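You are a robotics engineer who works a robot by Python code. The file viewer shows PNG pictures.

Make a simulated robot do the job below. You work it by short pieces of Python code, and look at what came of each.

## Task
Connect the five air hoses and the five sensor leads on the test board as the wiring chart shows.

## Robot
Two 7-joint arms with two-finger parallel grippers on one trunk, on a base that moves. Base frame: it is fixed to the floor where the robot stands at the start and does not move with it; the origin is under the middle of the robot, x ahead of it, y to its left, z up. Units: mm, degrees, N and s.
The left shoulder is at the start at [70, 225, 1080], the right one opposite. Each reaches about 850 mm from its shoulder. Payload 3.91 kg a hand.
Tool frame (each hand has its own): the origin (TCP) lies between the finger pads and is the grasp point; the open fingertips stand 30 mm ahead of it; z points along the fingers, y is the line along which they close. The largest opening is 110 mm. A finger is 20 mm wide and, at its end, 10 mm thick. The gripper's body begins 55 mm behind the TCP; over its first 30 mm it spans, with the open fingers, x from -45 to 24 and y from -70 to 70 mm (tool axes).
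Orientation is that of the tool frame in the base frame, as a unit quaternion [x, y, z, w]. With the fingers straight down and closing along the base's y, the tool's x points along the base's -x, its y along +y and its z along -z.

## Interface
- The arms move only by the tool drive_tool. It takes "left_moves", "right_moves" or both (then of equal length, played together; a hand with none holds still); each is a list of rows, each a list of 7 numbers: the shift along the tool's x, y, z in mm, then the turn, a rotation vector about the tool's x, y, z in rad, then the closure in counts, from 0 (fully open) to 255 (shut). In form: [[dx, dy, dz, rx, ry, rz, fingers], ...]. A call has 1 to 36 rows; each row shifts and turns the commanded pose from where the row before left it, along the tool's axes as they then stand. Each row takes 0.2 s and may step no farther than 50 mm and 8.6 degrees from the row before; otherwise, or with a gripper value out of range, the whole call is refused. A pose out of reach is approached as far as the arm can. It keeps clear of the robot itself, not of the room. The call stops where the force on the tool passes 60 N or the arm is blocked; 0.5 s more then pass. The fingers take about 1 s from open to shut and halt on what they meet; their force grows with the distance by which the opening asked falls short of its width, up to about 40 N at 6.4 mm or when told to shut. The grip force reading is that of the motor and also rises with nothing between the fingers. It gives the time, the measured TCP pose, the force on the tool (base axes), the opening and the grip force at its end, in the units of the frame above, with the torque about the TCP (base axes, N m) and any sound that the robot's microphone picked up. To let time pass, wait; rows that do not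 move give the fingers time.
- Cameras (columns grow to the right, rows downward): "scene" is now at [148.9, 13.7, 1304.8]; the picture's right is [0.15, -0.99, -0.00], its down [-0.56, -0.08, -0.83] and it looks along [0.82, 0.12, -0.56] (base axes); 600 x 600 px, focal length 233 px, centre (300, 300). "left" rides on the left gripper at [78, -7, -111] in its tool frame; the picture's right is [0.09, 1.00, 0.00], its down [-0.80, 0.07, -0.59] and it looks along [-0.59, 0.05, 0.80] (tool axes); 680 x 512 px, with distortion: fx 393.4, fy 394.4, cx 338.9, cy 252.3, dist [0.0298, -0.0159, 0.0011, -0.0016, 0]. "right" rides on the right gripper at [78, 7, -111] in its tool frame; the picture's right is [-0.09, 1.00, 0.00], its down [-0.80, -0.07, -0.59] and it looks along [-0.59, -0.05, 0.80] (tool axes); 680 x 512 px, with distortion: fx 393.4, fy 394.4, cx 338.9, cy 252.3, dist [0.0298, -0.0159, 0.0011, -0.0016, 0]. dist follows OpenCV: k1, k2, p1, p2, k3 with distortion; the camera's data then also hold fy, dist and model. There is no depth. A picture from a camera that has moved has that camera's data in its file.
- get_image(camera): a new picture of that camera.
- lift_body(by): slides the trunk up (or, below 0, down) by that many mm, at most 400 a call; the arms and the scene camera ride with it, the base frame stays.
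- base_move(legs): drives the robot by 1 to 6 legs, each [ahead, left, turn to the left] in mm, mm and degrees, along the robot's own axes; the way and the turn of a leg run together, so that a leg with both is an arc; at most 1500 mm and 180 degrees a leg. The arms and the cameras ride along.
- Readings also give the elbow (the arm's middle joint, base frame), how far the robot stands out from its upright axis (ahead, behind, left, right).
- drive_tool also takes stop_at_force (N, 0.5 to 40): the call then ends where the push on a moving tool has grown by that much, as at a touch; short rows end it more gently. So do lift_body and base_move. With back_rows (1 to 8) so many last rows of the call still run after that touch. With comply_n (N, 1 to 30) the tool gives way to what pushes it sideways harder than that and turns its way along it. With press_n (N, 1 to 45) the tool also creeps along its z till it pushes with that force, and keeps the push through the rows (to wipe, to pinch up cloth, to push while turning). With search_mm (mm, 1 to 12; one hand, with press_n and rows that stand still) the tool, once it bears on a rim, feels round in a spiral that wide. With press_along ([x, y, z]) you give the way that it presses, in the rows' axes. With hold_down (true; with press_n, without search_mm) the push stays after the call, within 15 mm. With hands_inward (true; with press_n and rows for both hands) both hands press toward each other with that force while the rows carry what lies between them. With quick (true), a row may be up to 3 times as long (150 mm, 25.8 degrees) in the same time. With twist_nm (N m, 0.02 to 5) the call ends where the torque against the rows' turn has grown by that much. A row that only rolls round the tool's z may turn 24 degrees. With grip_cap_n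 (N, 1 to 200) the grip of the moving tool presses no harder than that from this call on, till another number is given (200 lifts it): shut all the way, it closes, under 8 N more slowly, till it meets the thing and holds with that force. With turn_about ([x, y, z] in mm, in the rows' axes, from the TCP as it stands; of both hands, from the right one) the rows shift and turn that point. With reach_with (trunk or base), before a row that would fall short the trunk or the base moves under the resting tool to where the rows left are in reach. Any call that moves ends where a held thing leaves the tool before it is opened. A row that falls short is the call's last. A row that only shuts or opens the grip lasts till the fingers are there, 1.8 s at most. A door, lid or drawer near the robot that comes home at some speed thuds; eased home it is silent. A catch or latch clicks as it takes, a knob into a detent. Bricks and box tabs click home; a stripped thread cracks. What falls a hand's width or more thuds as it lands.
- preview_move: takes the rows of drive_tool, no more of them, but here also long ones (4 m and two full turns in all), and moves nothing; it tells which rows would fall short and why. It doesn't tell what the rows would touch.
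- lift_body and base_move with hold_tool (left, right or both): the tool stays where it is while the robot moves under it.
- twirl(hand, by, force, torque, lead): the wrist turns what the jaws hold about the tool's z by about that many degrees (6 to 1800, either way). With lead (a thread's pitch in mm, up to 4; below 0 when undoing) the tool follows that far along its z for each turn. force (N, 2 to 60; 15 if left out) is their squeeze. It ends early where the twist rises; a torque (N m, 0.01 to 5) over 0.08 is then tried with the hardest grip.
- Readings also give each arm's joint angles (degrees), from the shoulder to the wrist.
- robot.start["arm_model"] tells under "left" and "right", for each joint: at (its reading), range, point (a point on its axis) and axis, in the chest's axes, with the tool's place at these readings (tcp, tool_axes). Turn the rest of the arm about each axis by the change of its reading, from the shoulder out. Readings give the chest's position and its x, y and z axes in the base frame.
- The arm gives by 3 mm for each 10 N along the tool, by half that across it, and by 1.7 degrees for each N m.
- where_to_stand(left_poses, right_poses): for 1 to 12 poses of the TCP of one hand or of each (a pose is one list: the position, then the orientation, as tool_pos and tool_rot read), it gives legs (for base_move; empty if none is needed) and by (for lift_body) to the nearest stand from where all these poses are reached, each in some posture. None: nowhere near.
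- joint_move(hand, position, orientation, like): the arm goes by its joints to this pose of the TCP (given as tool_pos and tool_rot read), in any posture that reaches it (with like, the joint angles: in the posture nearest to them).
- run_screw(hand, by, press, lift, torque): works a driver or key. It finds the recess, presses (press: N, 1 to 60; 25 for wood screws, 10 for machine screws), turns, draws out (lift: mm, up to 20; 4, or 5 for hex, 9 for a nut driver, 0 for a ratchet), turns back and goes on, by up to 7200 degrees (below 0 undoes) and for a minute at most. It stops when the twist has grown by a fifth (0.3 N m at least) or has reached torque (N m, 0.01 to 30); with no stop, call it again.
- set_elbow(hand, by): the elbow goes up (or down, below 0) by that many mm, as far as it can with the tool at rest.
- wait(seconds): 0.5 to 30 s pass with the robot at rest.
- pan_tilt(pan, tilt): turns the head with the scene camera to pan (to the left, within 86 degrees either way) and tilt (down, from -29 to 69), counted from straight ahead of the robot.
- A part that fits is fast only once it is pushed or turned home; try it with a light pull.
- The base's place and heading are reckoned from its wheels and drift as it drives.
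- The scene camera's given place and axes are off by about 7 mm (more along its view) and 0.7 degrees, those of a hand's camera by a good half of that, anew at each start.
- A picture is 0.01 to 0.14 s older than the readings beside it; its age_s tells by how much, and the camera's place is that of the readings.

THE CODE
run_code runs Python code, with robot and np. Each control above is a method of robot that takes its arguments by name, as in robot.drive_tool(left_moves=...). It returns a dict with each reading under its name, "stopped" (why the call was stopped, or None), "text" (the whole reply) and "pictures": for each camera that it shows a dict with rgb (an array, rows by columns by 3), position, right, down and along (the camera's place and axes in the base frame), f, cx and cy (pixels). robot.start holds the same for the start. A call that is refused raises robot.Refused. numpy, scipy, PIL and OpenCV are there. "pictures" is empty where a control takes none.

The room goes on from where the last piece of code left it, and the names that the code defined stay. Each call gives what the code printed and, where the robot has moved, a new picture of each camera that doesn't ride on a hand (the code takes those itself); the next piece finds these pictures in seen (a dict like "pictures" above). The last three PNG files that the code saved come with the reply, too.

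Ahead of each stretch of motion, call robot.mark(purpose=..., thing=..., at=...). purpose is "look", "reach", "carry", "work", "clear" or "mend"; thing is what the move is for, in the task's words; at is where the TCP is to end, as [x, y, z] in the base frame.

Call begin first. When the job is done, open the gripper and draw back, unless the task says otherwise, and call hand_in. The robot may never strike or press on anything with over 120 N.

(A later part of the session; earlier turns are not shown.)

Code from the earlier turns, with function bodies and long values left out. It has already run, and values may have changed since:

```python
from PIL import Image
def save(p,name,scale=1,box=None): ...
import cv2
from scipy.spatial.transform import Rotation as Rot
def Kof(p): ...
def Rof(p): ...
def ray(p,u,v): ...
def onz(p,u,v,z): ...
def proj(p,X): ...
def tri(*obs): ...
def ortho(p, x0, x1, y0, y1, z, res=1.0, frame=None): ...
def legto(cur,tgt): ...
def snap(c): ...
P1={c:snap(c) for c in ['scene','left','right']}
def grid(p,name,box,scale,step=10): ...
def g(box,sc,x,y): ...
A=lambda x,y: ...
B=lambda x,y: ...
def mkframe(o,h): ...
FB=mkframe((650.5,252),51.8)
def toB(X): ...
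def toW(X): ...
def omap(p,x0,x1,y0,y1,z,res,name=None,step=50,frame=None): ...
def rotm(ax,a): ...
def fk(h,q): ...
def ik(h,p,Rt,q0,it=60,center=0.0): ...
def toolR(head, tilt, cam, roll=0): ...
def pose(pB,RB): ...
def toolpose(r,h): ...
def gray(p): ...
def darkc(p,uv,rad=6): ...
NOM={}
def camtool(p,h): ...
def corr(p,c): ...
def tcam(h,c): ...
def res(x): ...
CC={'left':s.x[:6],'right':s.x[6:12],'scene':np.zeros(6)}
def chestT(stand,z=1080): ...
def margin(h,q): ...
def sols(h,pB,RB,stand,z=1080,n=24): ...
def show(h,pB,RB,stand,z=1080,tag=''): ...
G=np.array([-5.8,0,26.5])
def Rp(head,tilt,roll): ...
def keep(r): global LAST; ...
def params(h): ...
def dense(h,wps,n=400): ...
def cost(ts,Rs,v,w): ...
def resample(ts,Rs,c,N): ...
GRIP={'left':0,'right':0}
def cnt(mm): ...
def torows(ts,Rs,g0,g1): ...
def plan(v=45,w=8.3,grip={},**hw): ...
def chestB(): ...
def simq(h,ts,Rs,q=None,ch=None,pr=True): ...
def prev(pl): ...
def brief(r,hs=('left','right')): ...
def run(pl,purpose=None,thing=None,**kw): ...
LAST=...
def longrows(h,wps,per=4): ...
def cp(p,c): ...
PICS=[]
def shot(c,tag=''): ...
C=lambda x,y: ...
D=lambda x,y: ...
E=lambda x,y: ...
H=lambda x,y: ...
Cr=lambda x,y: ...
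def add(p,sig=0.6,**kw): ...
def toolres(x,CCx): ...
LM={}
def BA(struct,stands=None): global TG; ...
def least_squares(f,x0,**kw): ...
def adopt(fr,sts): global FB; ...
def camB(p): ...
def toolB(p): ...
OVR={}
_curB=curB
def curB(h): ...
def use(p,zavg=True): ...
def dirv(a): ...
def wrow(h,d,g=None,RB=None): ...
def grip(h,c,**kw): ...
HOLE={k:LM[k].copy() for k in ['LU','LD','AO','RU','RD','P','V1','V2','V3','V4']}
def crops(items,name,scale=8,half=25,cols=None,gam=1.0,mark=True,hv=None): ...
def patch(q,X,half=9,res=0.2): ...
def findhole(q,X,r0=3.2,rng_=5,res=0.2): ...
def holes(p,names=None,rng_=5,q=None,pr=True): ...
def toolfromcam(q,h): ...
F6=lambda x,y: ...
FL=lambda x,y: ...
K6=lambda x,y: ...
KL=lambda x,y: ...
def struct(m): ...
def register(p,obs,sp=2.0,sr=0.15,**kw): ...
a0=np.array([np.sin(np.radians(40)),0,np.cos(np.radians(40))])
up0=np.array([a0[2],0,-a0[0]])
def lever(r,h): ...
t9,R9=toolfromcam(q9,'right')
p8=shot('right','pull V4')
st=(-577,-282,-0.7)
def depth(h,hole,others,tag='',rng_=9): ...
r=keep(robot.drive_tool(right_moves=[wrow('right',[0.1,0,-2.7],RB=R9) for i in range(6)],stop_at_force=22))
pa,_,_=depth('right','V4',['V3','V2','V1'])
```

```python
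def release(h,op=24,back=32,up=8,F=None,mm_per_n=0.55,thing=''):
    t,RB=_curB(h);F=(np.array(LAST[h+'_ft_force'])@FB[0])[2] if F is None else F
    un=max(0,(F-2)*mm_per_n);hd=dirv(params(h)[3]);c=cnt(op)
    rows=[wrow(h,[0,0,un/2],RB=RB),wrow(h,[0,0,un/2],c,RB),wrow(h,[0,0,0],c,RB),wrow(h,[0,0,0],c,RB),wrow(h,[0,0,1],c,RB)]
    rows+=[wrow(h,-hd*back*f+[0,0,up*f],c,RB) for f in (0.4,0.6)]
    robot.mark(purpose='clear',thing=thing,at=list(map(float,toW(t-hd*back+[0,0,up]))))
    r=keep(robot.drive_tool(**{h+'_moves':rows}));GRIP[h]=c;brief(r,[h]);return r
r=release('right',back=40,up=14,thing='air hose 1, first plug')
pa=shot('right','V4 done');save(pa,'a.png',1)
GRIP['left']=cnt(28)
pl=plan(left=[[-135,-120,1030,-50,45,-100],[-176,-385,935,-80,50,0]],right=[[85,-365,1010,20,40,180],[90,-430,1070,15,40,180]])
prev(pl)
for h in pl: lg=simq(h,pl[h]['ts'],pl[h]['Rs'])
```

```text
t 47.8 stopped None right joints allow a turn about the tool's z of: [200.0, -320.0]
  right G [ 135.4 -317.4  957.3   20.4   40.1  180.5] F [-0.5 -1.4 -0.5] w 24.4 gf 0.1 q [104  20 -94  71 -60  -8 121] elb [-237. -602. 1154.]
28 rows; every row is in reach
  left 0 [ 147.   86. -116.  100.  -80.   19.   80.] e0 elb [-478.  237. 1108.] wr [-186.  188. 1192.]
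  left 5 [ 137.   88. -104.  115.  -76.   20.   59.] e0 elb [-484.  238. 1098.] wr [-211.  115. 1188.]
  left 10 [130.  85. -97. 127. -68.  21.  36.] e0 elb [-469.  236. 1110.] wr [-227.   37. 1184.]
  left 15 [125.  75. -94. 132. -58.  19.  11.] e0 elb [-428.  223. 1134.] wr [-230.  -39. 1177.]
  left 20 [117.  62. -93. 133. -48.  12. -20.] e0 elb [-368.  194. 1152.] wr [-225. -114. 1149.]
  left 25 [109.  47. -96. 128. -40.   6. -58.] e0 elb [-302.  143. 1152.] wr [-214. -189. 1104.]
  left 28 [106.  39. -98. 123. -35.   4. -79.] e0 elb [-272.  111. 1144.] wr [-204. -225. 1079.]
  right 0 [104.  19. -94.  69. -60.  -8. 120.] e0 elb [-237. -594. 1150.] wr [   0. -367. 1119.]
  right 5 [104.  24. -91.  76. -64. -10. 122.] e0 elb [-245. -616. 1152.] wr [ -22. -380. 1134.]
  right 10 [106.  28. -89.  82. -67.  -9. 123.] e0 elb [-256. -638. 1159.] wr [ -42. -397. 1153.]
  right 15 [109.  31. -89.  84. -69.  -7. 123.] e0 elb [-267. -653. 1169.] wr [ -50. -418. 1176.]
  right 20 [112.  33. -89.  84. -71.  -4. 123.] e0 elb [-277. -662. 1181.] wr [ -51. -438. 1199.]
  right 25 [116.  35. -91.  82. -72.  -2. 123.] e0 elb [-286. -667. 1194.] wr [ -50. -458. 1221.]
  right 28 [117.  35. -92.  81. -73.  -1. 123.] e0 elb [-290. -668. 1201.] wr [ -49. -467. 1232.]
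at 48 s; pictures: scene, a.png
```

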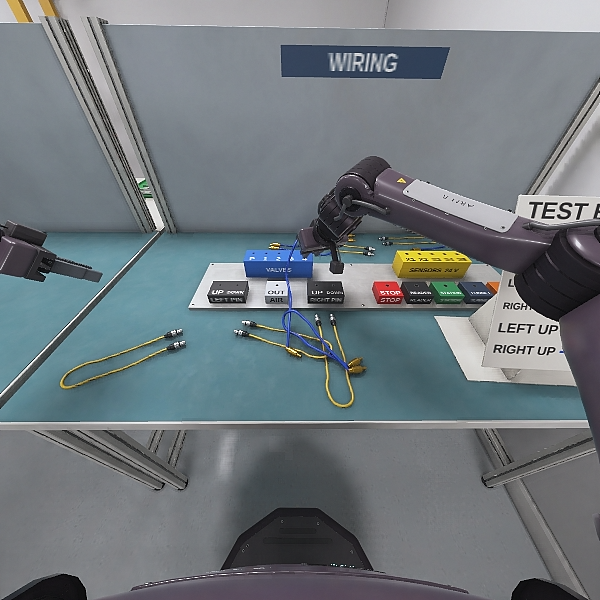

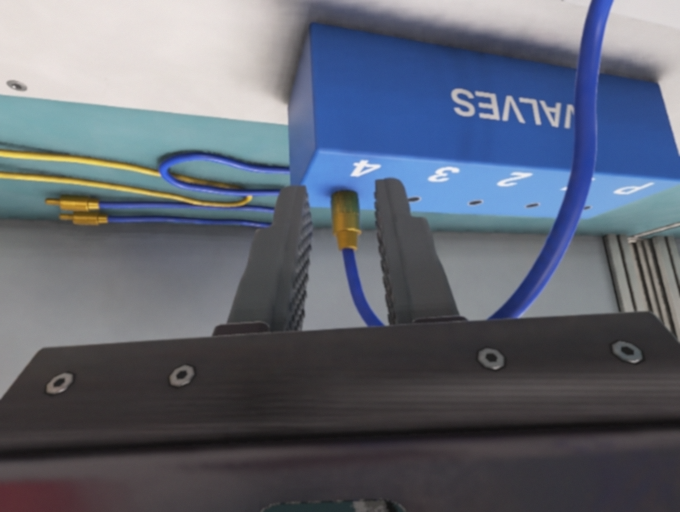

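```python
r=run(pl,'reach','air hose 2, first plug')
pa=shot('left','pre d');pb=shot('right','park');save(pa,'a.png',1.6,(100,0,680,320));save(pb,'b.png',1.6,(0,0,680,330))
```

```text
t 54.6 stopped None left joints allow a turn about the tool's z of: [110.0, -260.0] right joints allow a turn about the tool's z of: [50.0, -320.0]
  left G [-174.7 -387.7  932.8  -80.    49.8   -0.2] F [-0.3 -0.4 -0.3] w 28.7 gf 0.0 q [ 125   34 -119  124  -18    7  -71] elb [-293.   91. 1219.]
  right G [  88.5 -432.2 1068.3   14.8   40.   179.7] F [-0.4  0.1 -0.2] w 24.4 gf 0.2 q [117  35 -90  82 -74  -2 123] elb [-291. -674. 1198.]
at 55 s; pictures: scene, a.png, b.png
```

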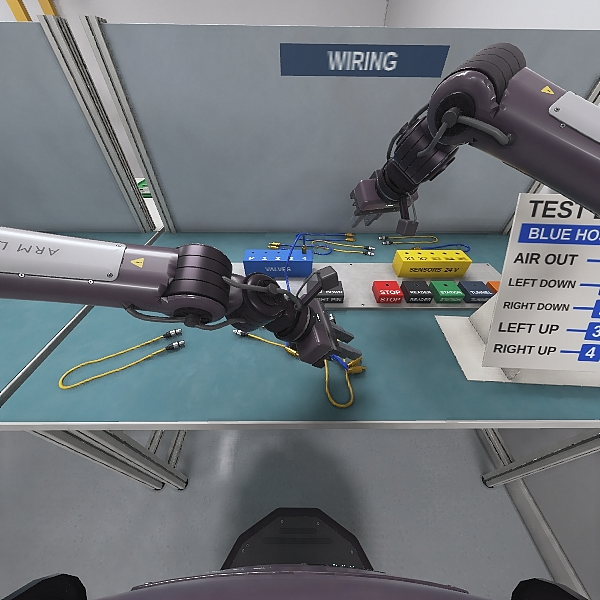

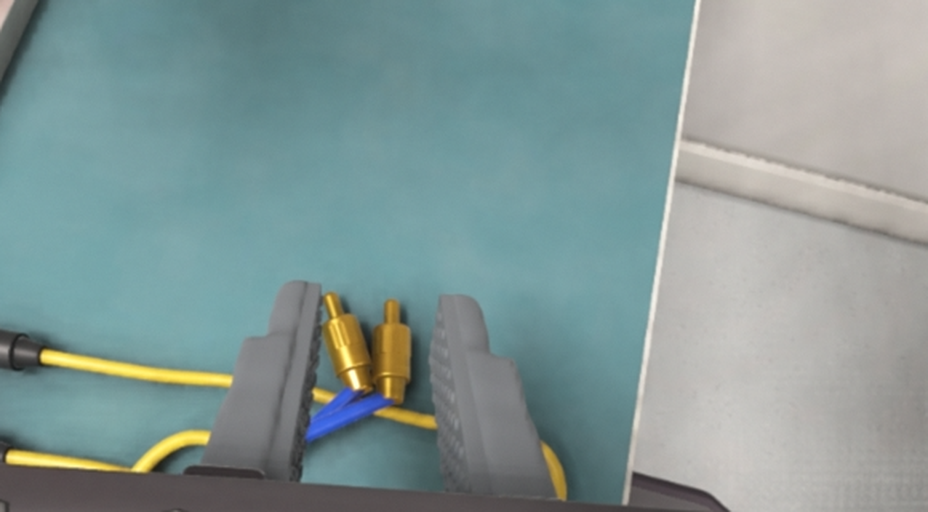

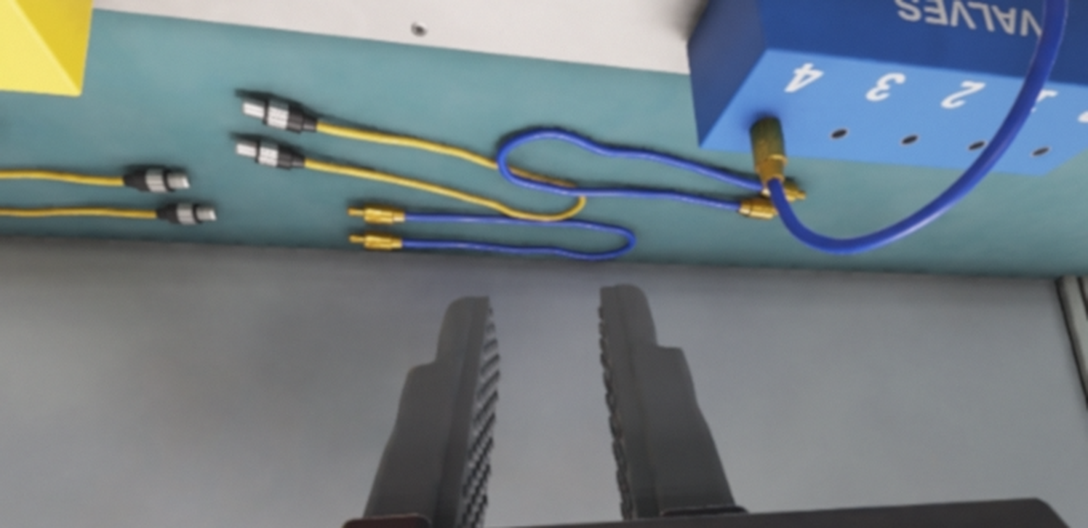

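```python
def top(p,cx,cy,half=45,z=866,res=0.11,name='a.png',step=10,q=None,gam=0.8):
    q=q or camB(p);I=(np.eye(3),np.zeros(3));x0,x1,y0,y1=cx-half,cx+half,cy-half,cy+half
    a=ortho(q,x0,x1,y0,y1,z,res,I);a=(255*(a/255.)**gam).astype(np.uint8)
    for x in range(int(np.ceil(x0/step))*step,int(x1),step):
        rr=int((x1-x)/res);cv2.putText(a,str(x),(2,rr+4),0,0.4,(255,0,0),1)
        for y in range(int(np.ceil(y0/step))*step,int(y1),step): cv2.circle(a,(int((y1-y)/res),rr),1,(255,0,0),-1)
    for y in range(int(np.ceil(y0/step))*step,int(y1),step): cv2.putText(a,str(y),(int((y1-y)/res)-15,12),0,0.4,(255,0,0),1)
    if name: Image.fromarray(a).save(name)
    return lambda c,r_:np.array([x1-r_*res,y1-c*res,z])
px=top(pa,-175,-400,40,res=0.1)
```

```text
at 55 s; pictures: a.png
```

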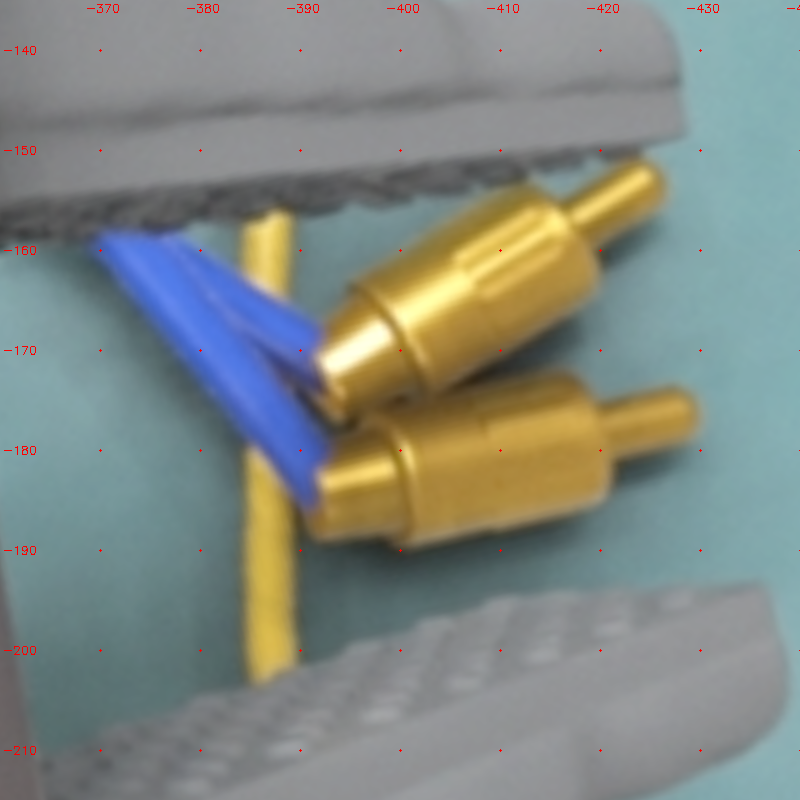

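```python
for h in ('left','right'):
    M=[]
    for p in PICS:
        if p['cam']==h:
            t,Rt=toolpose(p['read'],h);d=(p['position']-t)@Rt-NOM[h][0]
            M.append(np.r_[d,Rt@d,np.degrees(Rot.from_matrix((Rof(p)@Rt).T@NOM[h][1]).as_rotvec())]);print(h,p['tag'].ljust(16),M[-1])
    print('mean',np.mean(M,0),'sd',np.std(M,0))
```

```text
left park             [ 2.87  1.06 -0.99 -3.03 -0.08 -1.09 -0.07  0.07  0.04]
left                  [ 2.82  1.62 -0.45 -2.87  0.57 -1.48  0.02  0.04  0.05]
left pre d            [-0.88  0.93 -1.87 -2.2   0.1   0.53  0.02  0.09  0.01]
mean [ 1.6   1.2  -1.1  -2.7   0.2  -0.68 -0.01  0.07  0.03] sd [1.76 0.3  0.59 0.36 0.28 0.87 0.04 0.02 0.02]
right pre b            [ 0.91  0.35 -0.61  0.12  0.36  1.09 -0.04  0.21 -0.07]
right low b            [ 0.51  0.91 -2.54  1.85 -0.16  2.03 -0.06  0.18  0.1 ]
right touch b          [-0.21  0.42 -2.93  2.21 -1.    1.72 -0.04 -0.08 -0.06]
right held b on table  [ 1.24 -1.18 -0.88 -0.77 -0.91  1.52  0.01 -0.04  0.04]
right held b lifted    [ 2.11 -0.51 -0.64 -0.    1.18  1.94  0.27  0.09 -0.12]
right hover V4         [-1.59 -1.66 -1.7   1.63 -0.38  2.31 -0.12  0.02  0.01]
right in V4            [-1.08  0.68 -1.77 -0.73 -0.11  2.05  0.03  0.15  0.09]
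right home V4          [-1.19 -0.7  -0.53  0.84  0.32  1.18  0.05  0.05  0.12]
right regrip V4        [-1.16 -3.25 -2.89  2.82 -1.89  2.95 -0.02  0.05 -0.12]
right home V4          [-0.15 -1.36 -0.8   1.18 -0.8   0.7   0.13 -0.06  0.09]
right pull V4          [-2.5  -1.31  0.2   1.86  1.57  1.44 -0.01  0.03  0.  ]
right                  [-2.13 -2.12 -0.23  2.46  0.76  1.56 -0.07 -0.16 -0.04]
right                  [-0.65 -0.99 -1.36  0.82 -0.7   1.45  0.07  0.09  0.02]
right V4 done          [-0.54 -2.45 -0.34  2.39 -0.55  0.6   0.04  0.07 -0.05]
right park             [-2.21 -1.11 -0.45  1.55  0.88  1.76 -0.14 -0.11 -0.02]
mean [-0.58 -0.95 -1.17  1.22 -0.1   1.62  0.01  0.03 -0.  ] sd [1.29 1.15 0.96 1.1  0.91 0.59 0.1  0.1  0.07]
at 55 s; pictures: none, as the robot has not moved
```

```python
BIAS={'left':np.array([-2.5,0.2,-0.7]),'right':np.array([1.2,-0.1,1.6])}
def fuse(p):
    h=p['cam']
    if h=='scene' or 'raw' in p: return p
    t,Rt=camtool(p,h);p['raw']=(t.copy(),Rt.copy());t=t-BIAS[h]
    if 'read' in p:
        t2,R2=toolpose(p['read'],h)
        if np.linalg.norm(t2-t)<6: t=(t+t2)/2;Rt=Rot.from_matrix([Rt,R2]).mean().as_matrix()
        else: print('reading and camera differ',t2-t)
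    p['position']=t+Rt@NOM[h][0];p['right'],p['down'],p['along']=NOM[h][1]@Rt.T
    return p
for p in PICS+list(P1.values()): fuse(p)
_shot=shot
def shot(c,tag=''): return fuse(_shot(c,tag))
fr,sts=BA(struct);adopt(fr,sts)
for k in HOLE: HOLE[k]=LM[k].copy()
print(FB[1],np.degrees(np.arctan2(FB[0][1,0],FB[0][0,0])),{k:LM[k].round(1) for k in ['LU','RD','P','V4','c0','bt','L2nt','L3lt']})
def use(p,q=None):
    h=p['cam'];t,Rt=toolfromcam(q or camB(p),h);OVR[h]=(LAST,t,Rt)
use(pa);print(params('left'))
px=top(pa,-175,-400,40,res=0.1)
```

```text
left None noise [ 1.17  0.65 -0.63  0.03 -0.08 -0.01] rms 0.29 []
right pre b noise [ 1.62  1.16 -0.32  0.05 -0.08 -0.04] rms 0.19 []
left park noise [-0.16 -0.01 -0.21  0.01 -0.02 -0.03] rms 0.46 []
scene None noise [ 0.01 -0.09  0.02  0.01  0.    0.01] rms 0.29 []
right None noise [ 0.09 -0.32 -0.16 -0.03 -0.02  0.03] rms 0.20 []
right hover V4 noise [ 0.07 -1.29 -0.12 -0.07  0.    0.02] rms 0.36 []
left  noise [-0.1  -0.01 -0.23 -0.02  0.03 -0.01] rms 0.57 [('V4', array([0.9, 0.3])), ('mtfr', array([-1.8,  1.3]))]
cost 55.98443197926573 {'left': array([ 1.36,  1.33, -2.02, -0.41, -0.18,  0.21]), 'right': array([-1.68, -1.95,  8.23, -0.1 , -0.03,  0.08]), 'scene': array([ 0.55, -3.79,  2.26,  0.41,  0.05,  0.47])} [ 22.73 -63.13  24.97  45.5    9.48  29.25]
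[650.16 258.44   0.  ] 52.45141734736033 {'LU': array([ 56.6, -77.2, 901.5]), 'RD': array([  56.7, -381.6,  901.5]), 'P': array([ 171.4, -153.6,  931. ]), 'V4': array([ 171.3, -304.7,  931.1]), 'c0': array([ -0. ,  -0. , 872.8]), 'bt': array([-204.7,  -28.8,  866.8]), 'L2nt': array([ -78.8, -135.7,  867.5]), 'L3lt': array([ -22.6, -331.5,  867.1])}
[-173.77 -386.76  933.43  -79.97   49.89   -0.21]
at 55 s; pictures: a.png
```

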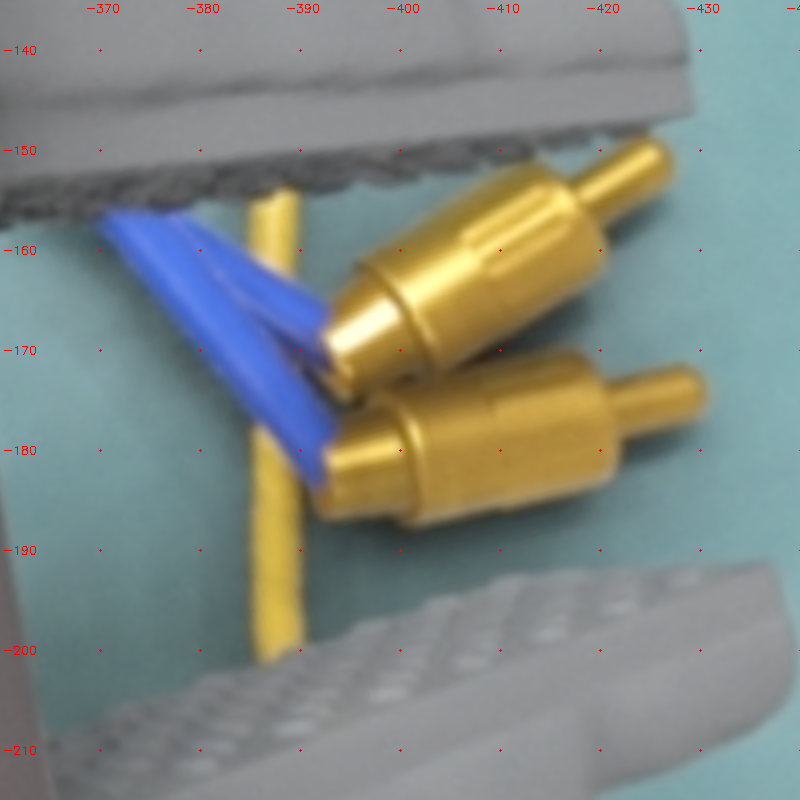

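```python
C1=np.array([-9.7,0,29.7])
def gat(c1,head,tilt): return np.r_[np.array(c1,float)+Rp(head,tilt,0)@(G-C1),head,tilt,0]
c1=np.array([-174.9,-426.6,861.3]);hd=-78.5
w1=gat(c1+[0,0,22],hd,30);w2=gat(c1,hd,30)
pl=plan(v=20,left=[w1,w2],grip={'left':cnt(14)})
r=run(pl,'reach','air hose 2, first plug (by its pin)')
pa=shot('left','pin d');crops([(pa,(338,205))],'a.png',4,70,gam=0.8,mark=False)
```

```text
t 56.1 stopped None left joints allow a turn about the tool's z of: [130.0, -250.0]
  left G [-174.5 -428.1  865.1  -78.6   30.     0.2] F [-0.6 -0.2  0.7] w 14.3 gf 0.1 q [ 124   10 -117  110  -31   11  -60] elb [-257.  -31. 1243.]
at 56 s; pictures: scene, a.png
```

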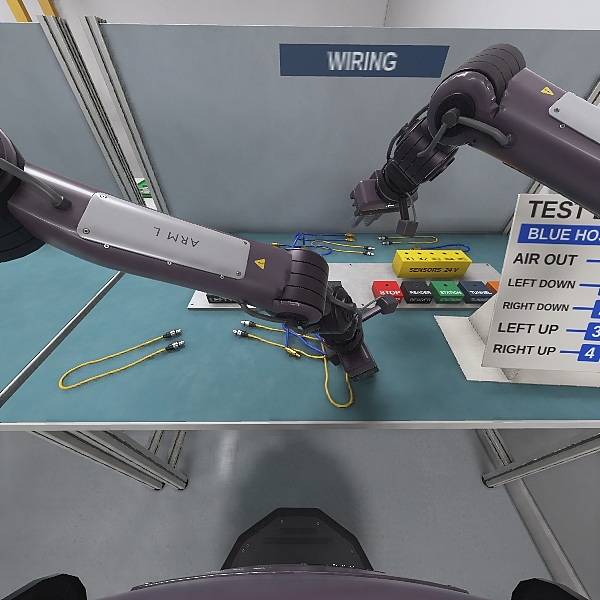

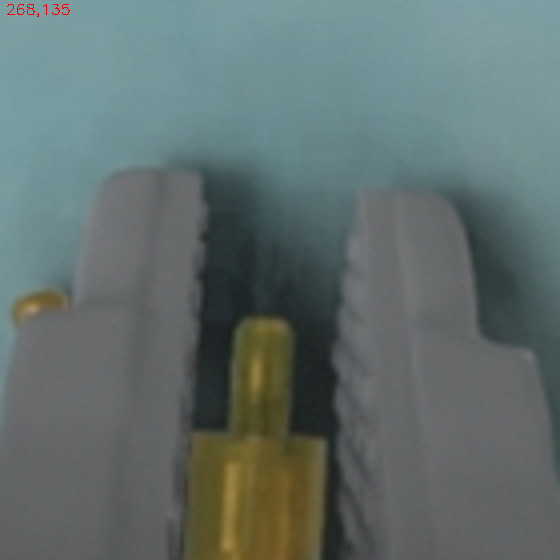

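```python
r=grip('left',255)
robot.mark(purpose='carry',thing='air hose 2, first plug (clear of its twin)',at=list(map(float,toW(_curB('left')[0]+[-15,-32,0]))))
rows=[wrow('left',[-2,-8,1.5]),wrow('left',[-6,-14,0]),wrow('left',[-7,-10,-1.2]),wrow('left',[0,0,0],cnt(26))]
r=keep(robot.drive_tool(left_moves=rows));GRIP['left']=cnt(26);brief(r,['left'])
pa=shot('left','d clear');px=top(pa,-185,-430,45,z=866.5,res=0.12)
```

```text
t 56.9 stopped None left joints allow a turn about the tool's z of: [130.0, -250.0]
  left G [-174.5 -428.   865.4  -78.6   29.9    0.1] F [-0.2 -0.5  0.5] w 4.5 gf 40.2 q [ 124   10 -117  110  -31   12  -60] elb [-257.  -31. 1243.]
t 58.2 stopped None left joints allow a turn about the tool's z of: [130.0, -250.0]
  left G [-191.  -459.5  867.2  -77.9   29.9    0.8] F [0.1 0.1 1.1] w 25.6 gf 0.1 q [ 124    4 -114  107  -32   10  -57] elb [-257.  -62. 1244.]
at 58 s; pictures: scene, a.png
```

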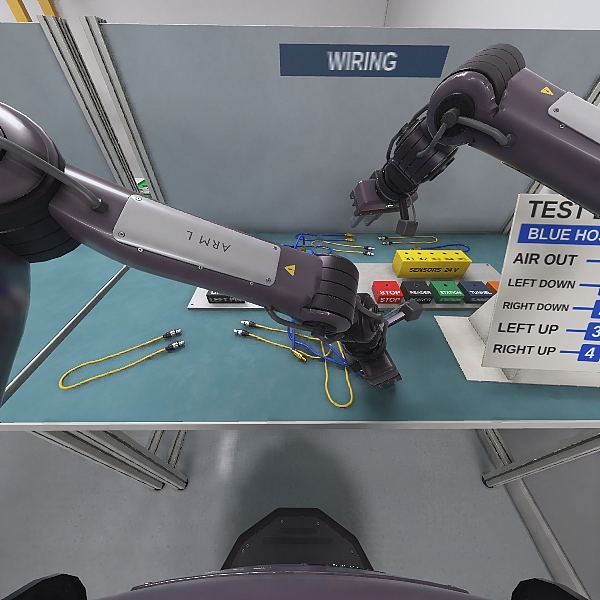

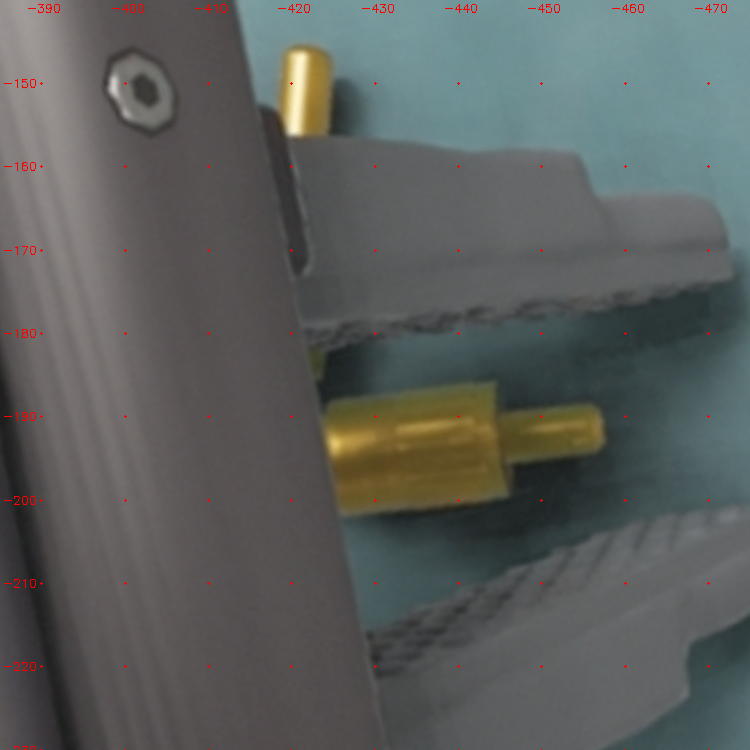

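```python
use(pa);print(params('left'))
tip=np.array([-191.3,-457.5,0]);hd=-83
gp=tip-27.5*dirv(hd)
c1=np.r_[(tip-14*dirv(hd))[:2],861.8]
pl=plan(v=12,w=6,left=[gat(c1,-81,36),[gp[0],gp[1],866.3,hd,50,0]],grip={'left':cnt(21)})
r=run(pl,'reach','air hose 2, first plug')
pa=shot('left','low d');crops([(pa,(338,215))],'a.png',4,70,gam=0.8,mark=False,hv=85)
```

```text
[-189.62 -460.75  866.83  -77.87   29.85    0.92]
t 59.6 stopped None left joints allow a turn about the tool's z of: [110.0, -270.0]
  left G [-193.6 -430.5  868.5  -82.9   50.7    0.1] F [-0.7 -1.9  3.6] w 21.4 gf 0.0 q [ 116   24 -122  121  -11   -2  -76] elb [-253.   42. 1195.]
at 60 s; pictures: scene, a.png
```

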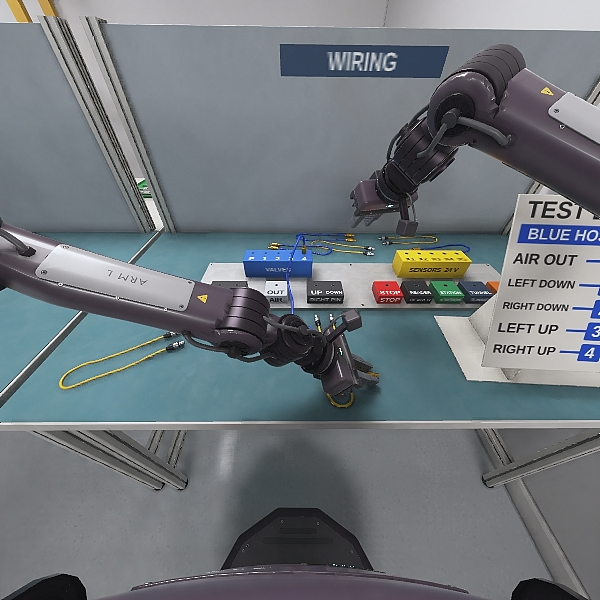

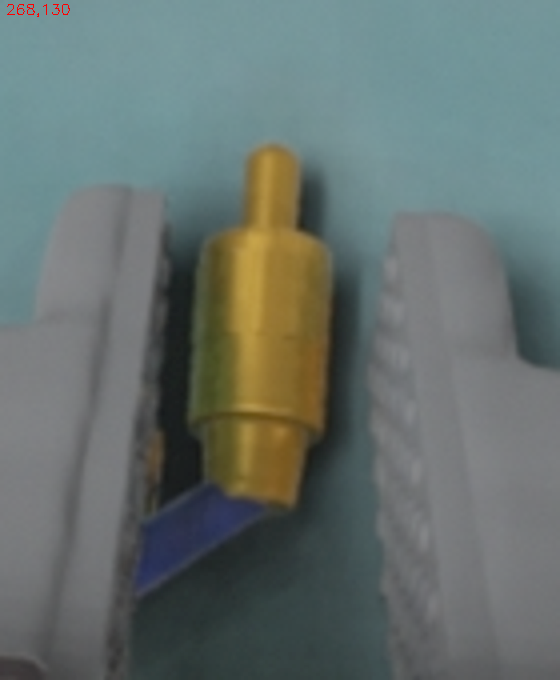

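```python
r=grip('left',255)
pb=shot('left','held d on table')
g0=params('left')
pl=plan(v=30,left=[[g0[0]-3,g0[1]-2,g0[2]+25,-82,50,0],[-140,-380,985,-70,48,-35]])
r=run(pl,'carry','air hose 2, first plug')
pc=shot('left','held d lifted');pS=shot('scene')
crops([(pb,(338,215)),(pc,(338,215))],'a.png',4,50,gam=0.8,mark=False,hv=75)
save(pS,'b.png',3,(200,250,430,430))
```

```text
t 60.3 stopped None left joints allow a turn about the tool's z of: [110.0, -270.0]
  left G [-193.5 -429.8  867.1  -82.8   50.6   -0. ] F [ 2.  -2.3  5.5] w 12.6 gf 39.8 q [ 116   24 -122  121  -11   -2  -76] elb [-253.   42. 1195.]
t 62.3 stopped None left joints allow a turn about the tool's z of: [160.0, -210.0]
  left G [-140.4 -381.1  984.1  -70.7   47.5  -35.5] F [ 0.2  0.4 -0.2] w 12.6 gf 39.8 q [ 127   35 -110  120  -30    9  -26] elb [-296.   91. 1231.]
at 62 s; pictures: scene, a.png, b.png
```

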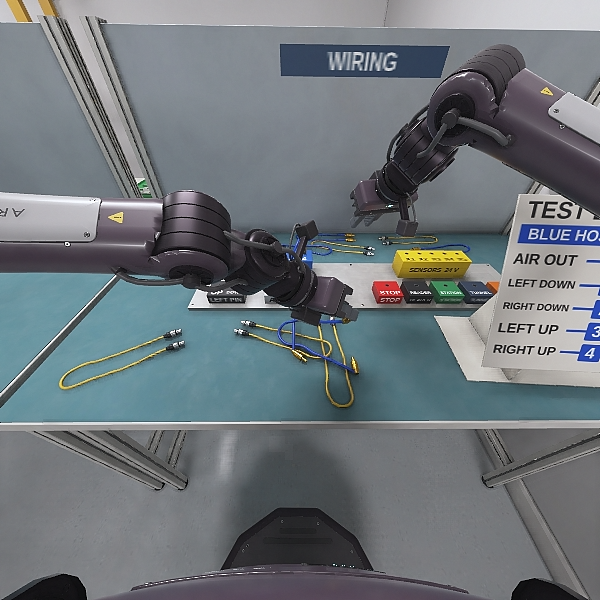

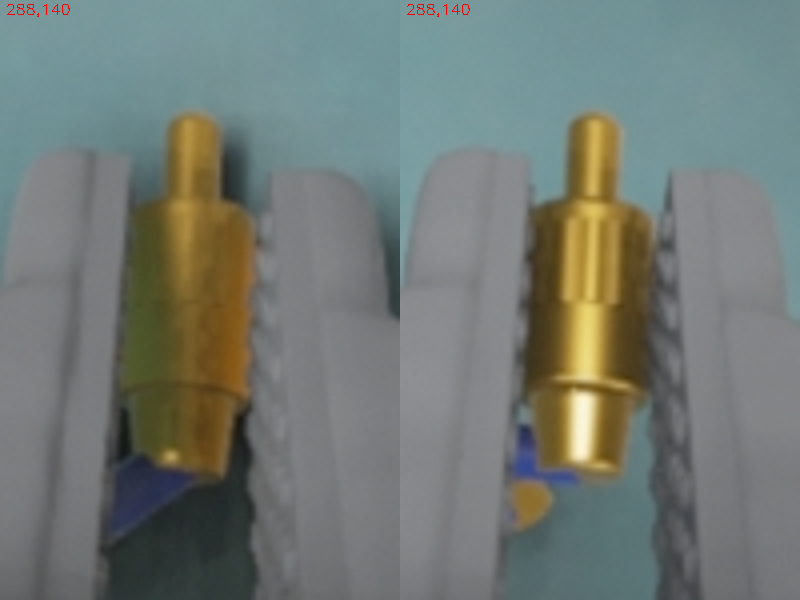

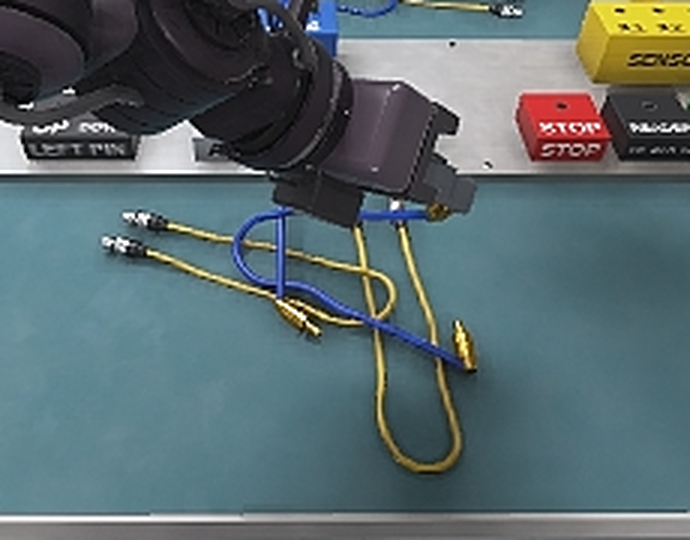

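```python
def tipfrom(h,uv,hgt=0.0):
    o,d=ray(tcam(h,CC[h]),*uv);X=o+d*((G+hgt*up0-o)@up0)/(d@up0);return X,float((X-G)@a0)
print(tipfrom('left',(336.9,168.6),-1.5),tipfrom('left',(333.0,257.5),-1.5))
hl=HOLE['LD']
pl=plan(v=32,w=8,left=[[-50,-250,1005,-48,43,-115],[hl[0]-4,hl[1]-3,hl[2]+62,-30,40,-180],[hl[0],hl[1],hl[2]+32,-30,40,-180]])
prev(pl)
r=run(pl,'carry','air hose 2, first plug')
pa=shot('left','hover LD');save(pa,'a.png',1.5,(100,0,600,320))
o=holes(pa,['LU','LD','AO','P','V1'],rng_=8)
```

```text
(array([ 7.55, -0.24, 44.74]), 22.553463569882474) (array([-17.72,   0.54,  14.62]), -16.76220637533406)
25 rows; every row is in reach
t 68.5 stopped None left joints allow a turn about the tool's z of: [290.0, -60.0]
  left G [  56.5 -121.5  935.   -29.3   40.  -179.2] F [0.4 0.6 0. ] w 12.6 gf 39.9 q [ 112   54 -105  101  -52   -1  111] elb [-327.  167. 1153.]
LU [ 0.4 -0.6] 0.86 0.94 | LD [ 0.3 -1.3] 0.55 0.72 | AO [ 0.1 -0.8] 0.80 0.70 | P [-6.2 -7. ] 0.27 0.26 | V1 [-6.4 -4.5] 0.19 0.22 |
at 69 s; pictures: scene, a.png
```

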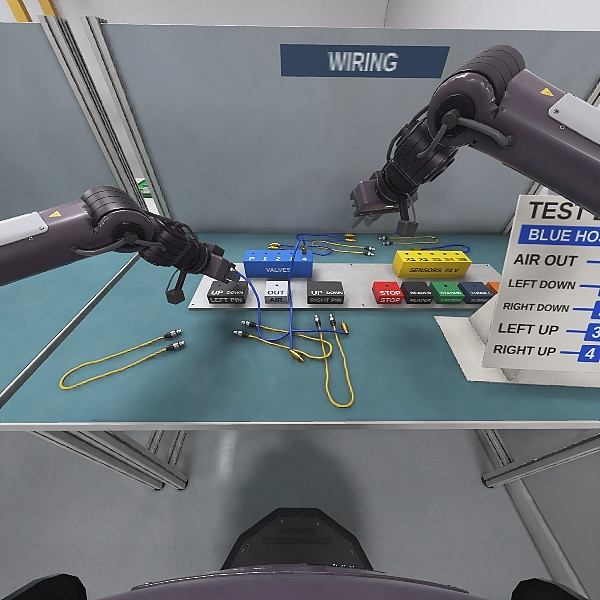

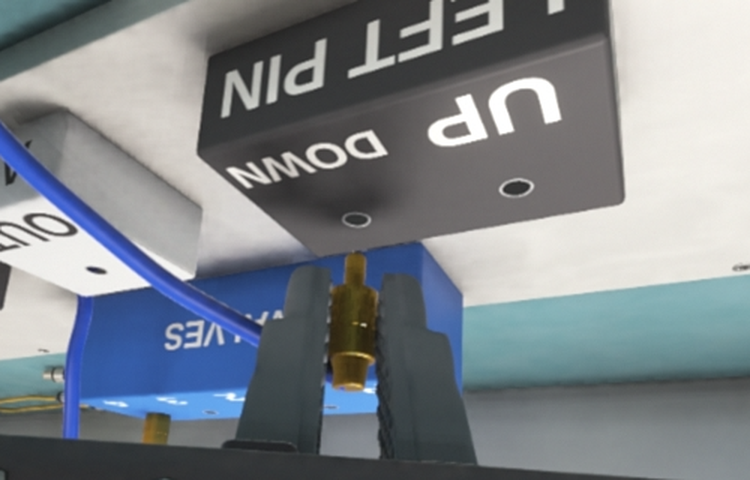

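```python
def align(p,hole,TIP,obs,pr=True):
    q=register(p,obs,sp=1.2,pr=pr);t,Rt=toolfromcam(q,p['cam']);dl=HOLE[hole]-(t+Rt@TIP)
    if hole in obs:
        Y=onz(q,*obs[hole],HOLE[hole][2]);dl[:2]+=(Y-HOLE[hole])[:2]*0.7
    print('delta',dl,'axis',Rt@a0);return dl,t,Rt
def insert(h,dl,Rt,depth_,over,stop,thing,step=2.2):
    rows=[wrow(h,[dl[0]*.7,dl[1]*.7,0.3*(dl[2]+3)],RB=Rt),wrow(h,[dl[0]*.3,dl[1]*.3,0.7*(dl[2]+3)],RB=Rt)]
    tot=3+depth_+over;n=int(np.ceil(tot/step));rows+=[wrow(h,[0,0,-tot/n],RB=Rt) for i in range(n)]
    robot.mark(purpose='work',thing=thing,at=list(map(float,toW(_curB(h)[0]+dl+[0,0,-depth_]))))
    r=keep(robot.drive_tool(**{h+'_moves':rows},stop_at_force=stop));brief(r,[h]);return r
TIP=tipfrom('left',(336.9,168.6),-1.5)[0]
dl,t,Rt=align(pa,'LD',TIP,o)
r=insert('left',dl,Rt,8.3,4,16,'air hose 2 into LEFT DOWN')
pb,t,Rt=depth('left','LD',['LU','AO'],rng_=5);crops([(pb,(337,205))],'a.png',4,50,gam=0.7,mark=False,hv=72)
```

```text
reg shift [ 0.31  0.79 -0.43] [0.02 0.04 0.06] res [-0.3  0.   0.9 -0.1 -0.2  0.1]
delta [ -1.02   0.18 -10.11] axis [ 0.    0.01 -1.  ]
t 70.8 stopped None left joints allow a turn about the tool's z of: [290.0, -70.0]
  left G [  53.1 -121.6  918.2  -29.7   40.7 -179.5] F [-2.2  1.1  9.1] w 12.6 gf 39.9 q [ 110   54 -106  102  -49   -2  110] elb [-328.  166. 1143.]
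G-hole [-1.71  0.54 15.39]
at 71 s; pictures: scene, a.png
```

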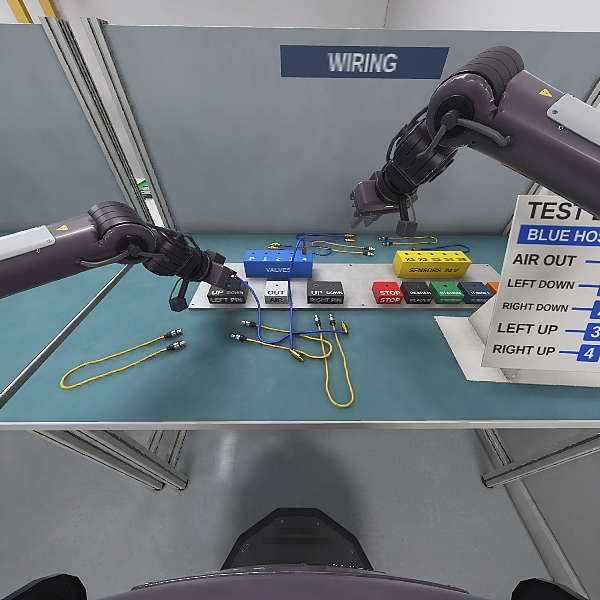

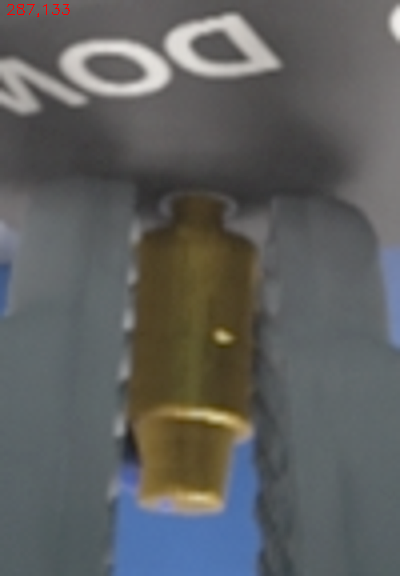

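```python
fw=dirv(-30)
rows=[wrow('left',[0,0,-1.5],RB=Rt),wrow('left',[0,0,0],RB=Rt),wrow('left',[0,0,5],RB=Rt),wrow('left',[0,0,0],cnt(19),Rt),wrow('left',1.2*fw+[0,0,5.3],cnt(19),Rt),wrow('left',[0,0,0],cnt(19),Rt),wrow('left',[0,0,0],255,Rt)]
r=keep(robot.drive_tool(left_moves=rows));GRIP['left']=255;brief(r,['left'])
pb,t,Rt=depth('left','LD',['LU','AO'],rng_=5)
rows=[wrow('left',[0,0,-2.5],RB=Rt) for i in range(6)]
r=keep(robot.drive_tool(left_moves=rows,stop_at_force=24));brief(r,['left'])
pc,t,Rt=depth('left','LD',['LU','AO'],rng_=5)
crops([(pb,(337,205)),(pc,(337,205))],'a.png',4,50,gam=0.7,mark=False,hv=72)
```

```text
t 73.2 stopped None left joints allow a turn about the tool's z of: [290.0, -70.0]
  left G [  55.8 -121.7  922.4  -29.6   40.  -179.6] F [-1.1 -0.9 -0.1] w 12.7 gf 39.6 q [ 110   54 -105  101  -51   -2  110] elb [-324.  166. 1144.]
G-hole [-0.17  0.06 19.3 ]
t 74.8 stopped None left joints allow a turn about the tool's z of: [290.0, -70.0] heard: snap
  left G [  55.2 -122.2  915.9  -29.6   41.1 -179.6] F [-5.5  0.6 17. ] w 12.6 gf 39.7 q [ 109   54 -105  101  -49   -3  109] elb [-327.  170. 1140.]
G-hole [-0.55 -0.17 14.66]
at 75 s; pictures: scene, a.png
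```

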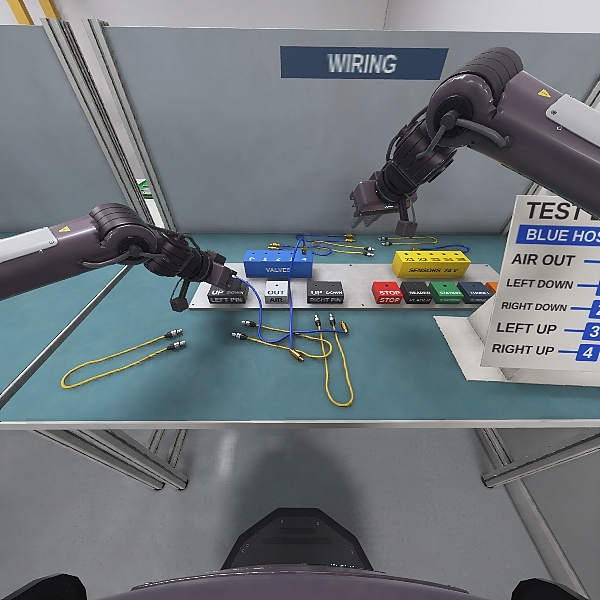

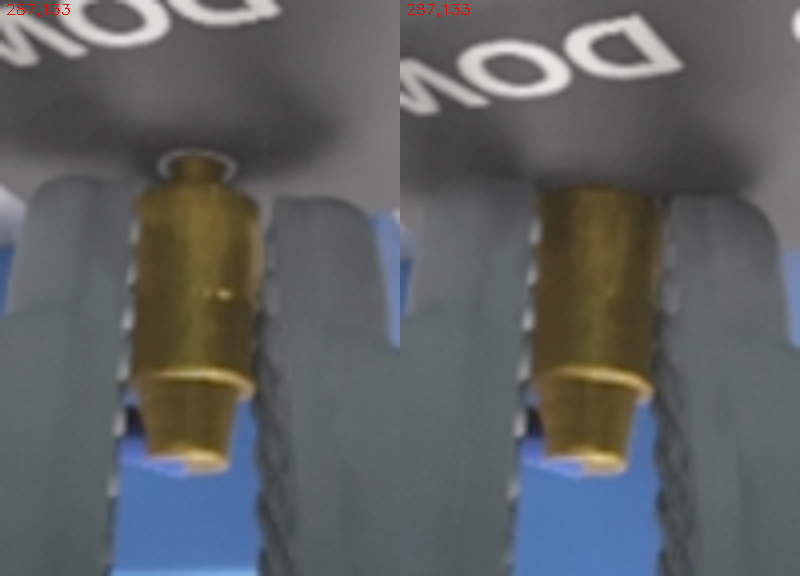

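```python
r=release('left',back=38,up=16,thing='air hose 2, first plug')
pS=shot('scene');top(pS,-70,-280,190,z=867,res=0.42,step=50)
```

```text
t 76.7 stopped None left joints allow a turn about the tool's z of: [290.0, -60.0]
  left G [  23.4 -103.8  931.7  -29.8   40.  -179.8] F [ 0.1 -0.1 -0.1] w 24.6 gf 0.0 q [ 114   60 -106  108  -54   -1  111] elb [-355.  187. 1139.]
at 77 s; pictures: scene, a.png
```

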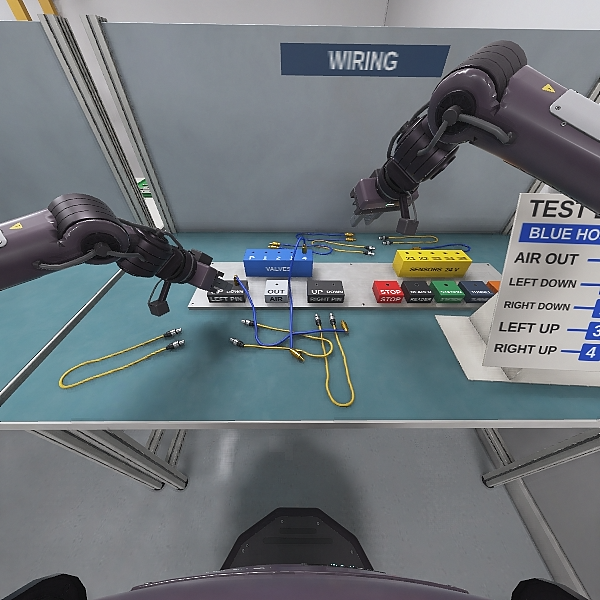

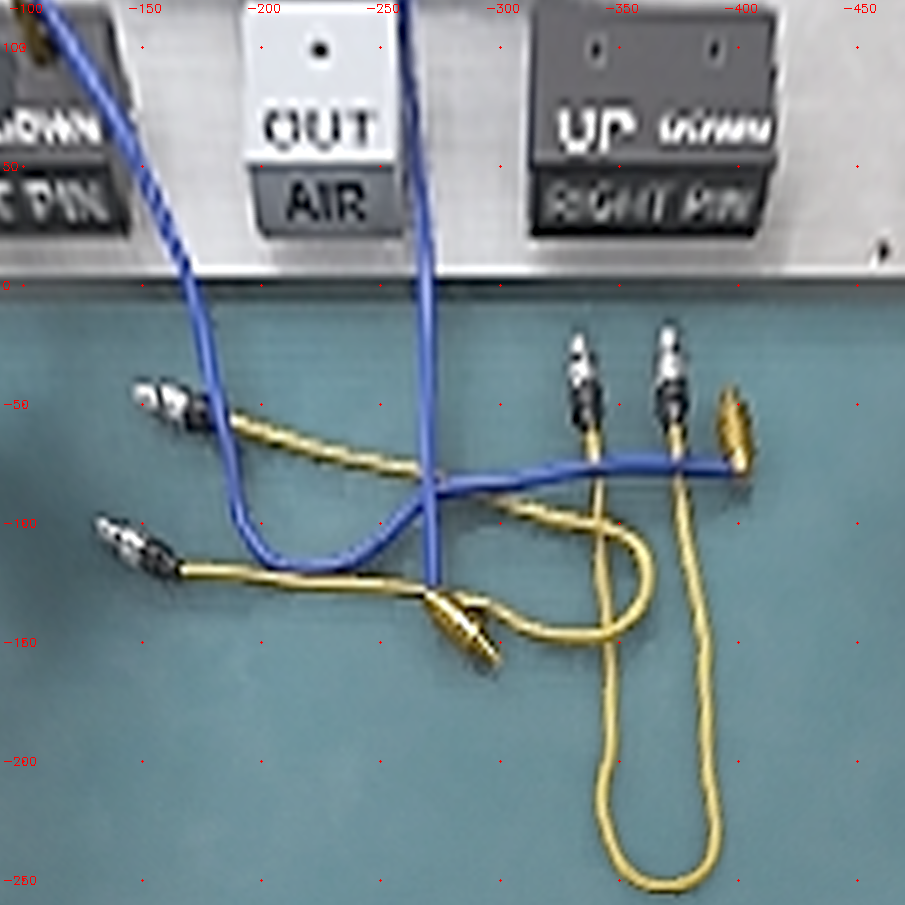

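```python
hu=HOLE['RU']
w_pre=[[-20,-110,985,-45,42,-150],[-100,-215,985,-100,47,-60],[-139,-281,925,-137,50,0]]
w_post=[[-139,-281,866,-137,50,0],[-135,-281,915,-135,50,0],[-50,-310,1000,-85,45,-95],[hu[0]-3,hu[1],hu[2]+65,-50,40,-180],[hu[0],hu[1],hu[2]+15,-50,40,-180]]
def pv(h,wps,pr=True):
    rows,ts,Rs=longrows(h,wps);print(robot.preview_move(**{h+'_moves':rows})['text']);return simq(h,ts,Rs,pr=pr)
lg=pv('left',w_pre+w_post)
```

```text
every row is in reach
  left 0 [ 113.   60. -105.  107.  -54.   -1.  110.] e0 elb [-351.  187. 1140.] wr [-101.  -33. 1094.]
  left 5 [ 118.   67. -102.  110.  -55.   21.   41.] e0 elb [-388.  207. 1139.] wr [-122.    5. 1140.]
  left 10 [ 117.   57. -104.  103.  -51.   42.  -31.] e0 elb [-346.  179. 1157.] wr [ -86.  -34. 1136.]
  left 15 [ 120.   38. -115.   92.  -45.   65. -102.] e0 elb [-290.  108. 1197.] wr [ -40. -114. 1121.]
  left 20 [ 118.   30. -118.   88.  -38.   68. -122.] e0 elb [-267.   72. 1197.] wr [ -24. -155. 1096.]
  left 25 [108.  37. -93.  90. -55.  42. -49.] e0 elb [-269.  103. 1155.] wr [ -48. -148. 1145.]
  left 30 [101.  35. -81.  91. -61.  18.  27.] e0 elb [-255.   90. 1131.] wr [ -60. -173. 1153.]
  left 35 [ 95.  23. -78.  80. -64.  -3.  97.] e0 elb [-227.   37. 1108.] wr [ -38. -227. 1121.]
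  left 36 [ 91.  24. -81.  81. -60.  -6.  96.] e0 elb [-228.   41. 1088.] wr [ -36. -227. 1079.]
at 77 s; pictures: scene
```

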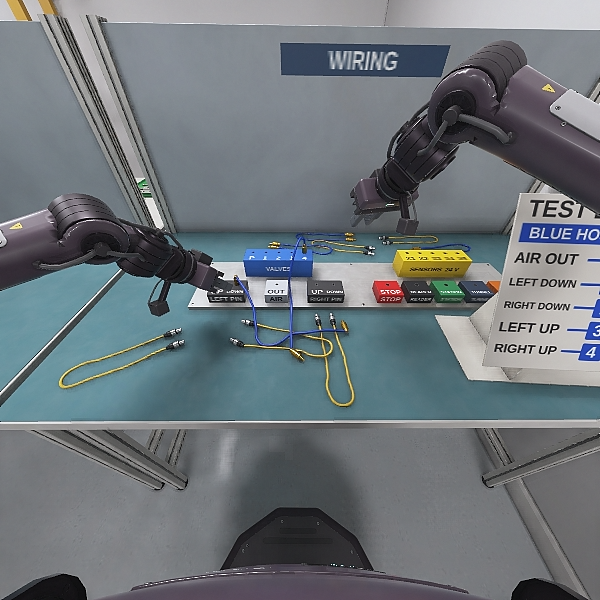

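```python
pl=plan(left=w_pre,grip={'left':cnt(26)})
r=run(pl,'reach','air hose 1, second plug')
pa=shot('left','pre a');px=top(pa,-143,-285,40,z=866.5,res=0.12);save(pa,'b.png',1,(0,0,680,330))
```

```text
t 84.5 stopped None left joints allow a turn about the tool's z of: [70.0, -340.0]
  left G [-137.4 -281.4  923.9 -136.5   49.8    0.4] F [0.  0.3 0.4] w 25.6 gf 0.1 q [ 123   25 -134   90  -16   74 -126] elb [-269.   49. 1226.]
at 85 s; pictures: scene, a.png, b.png
```

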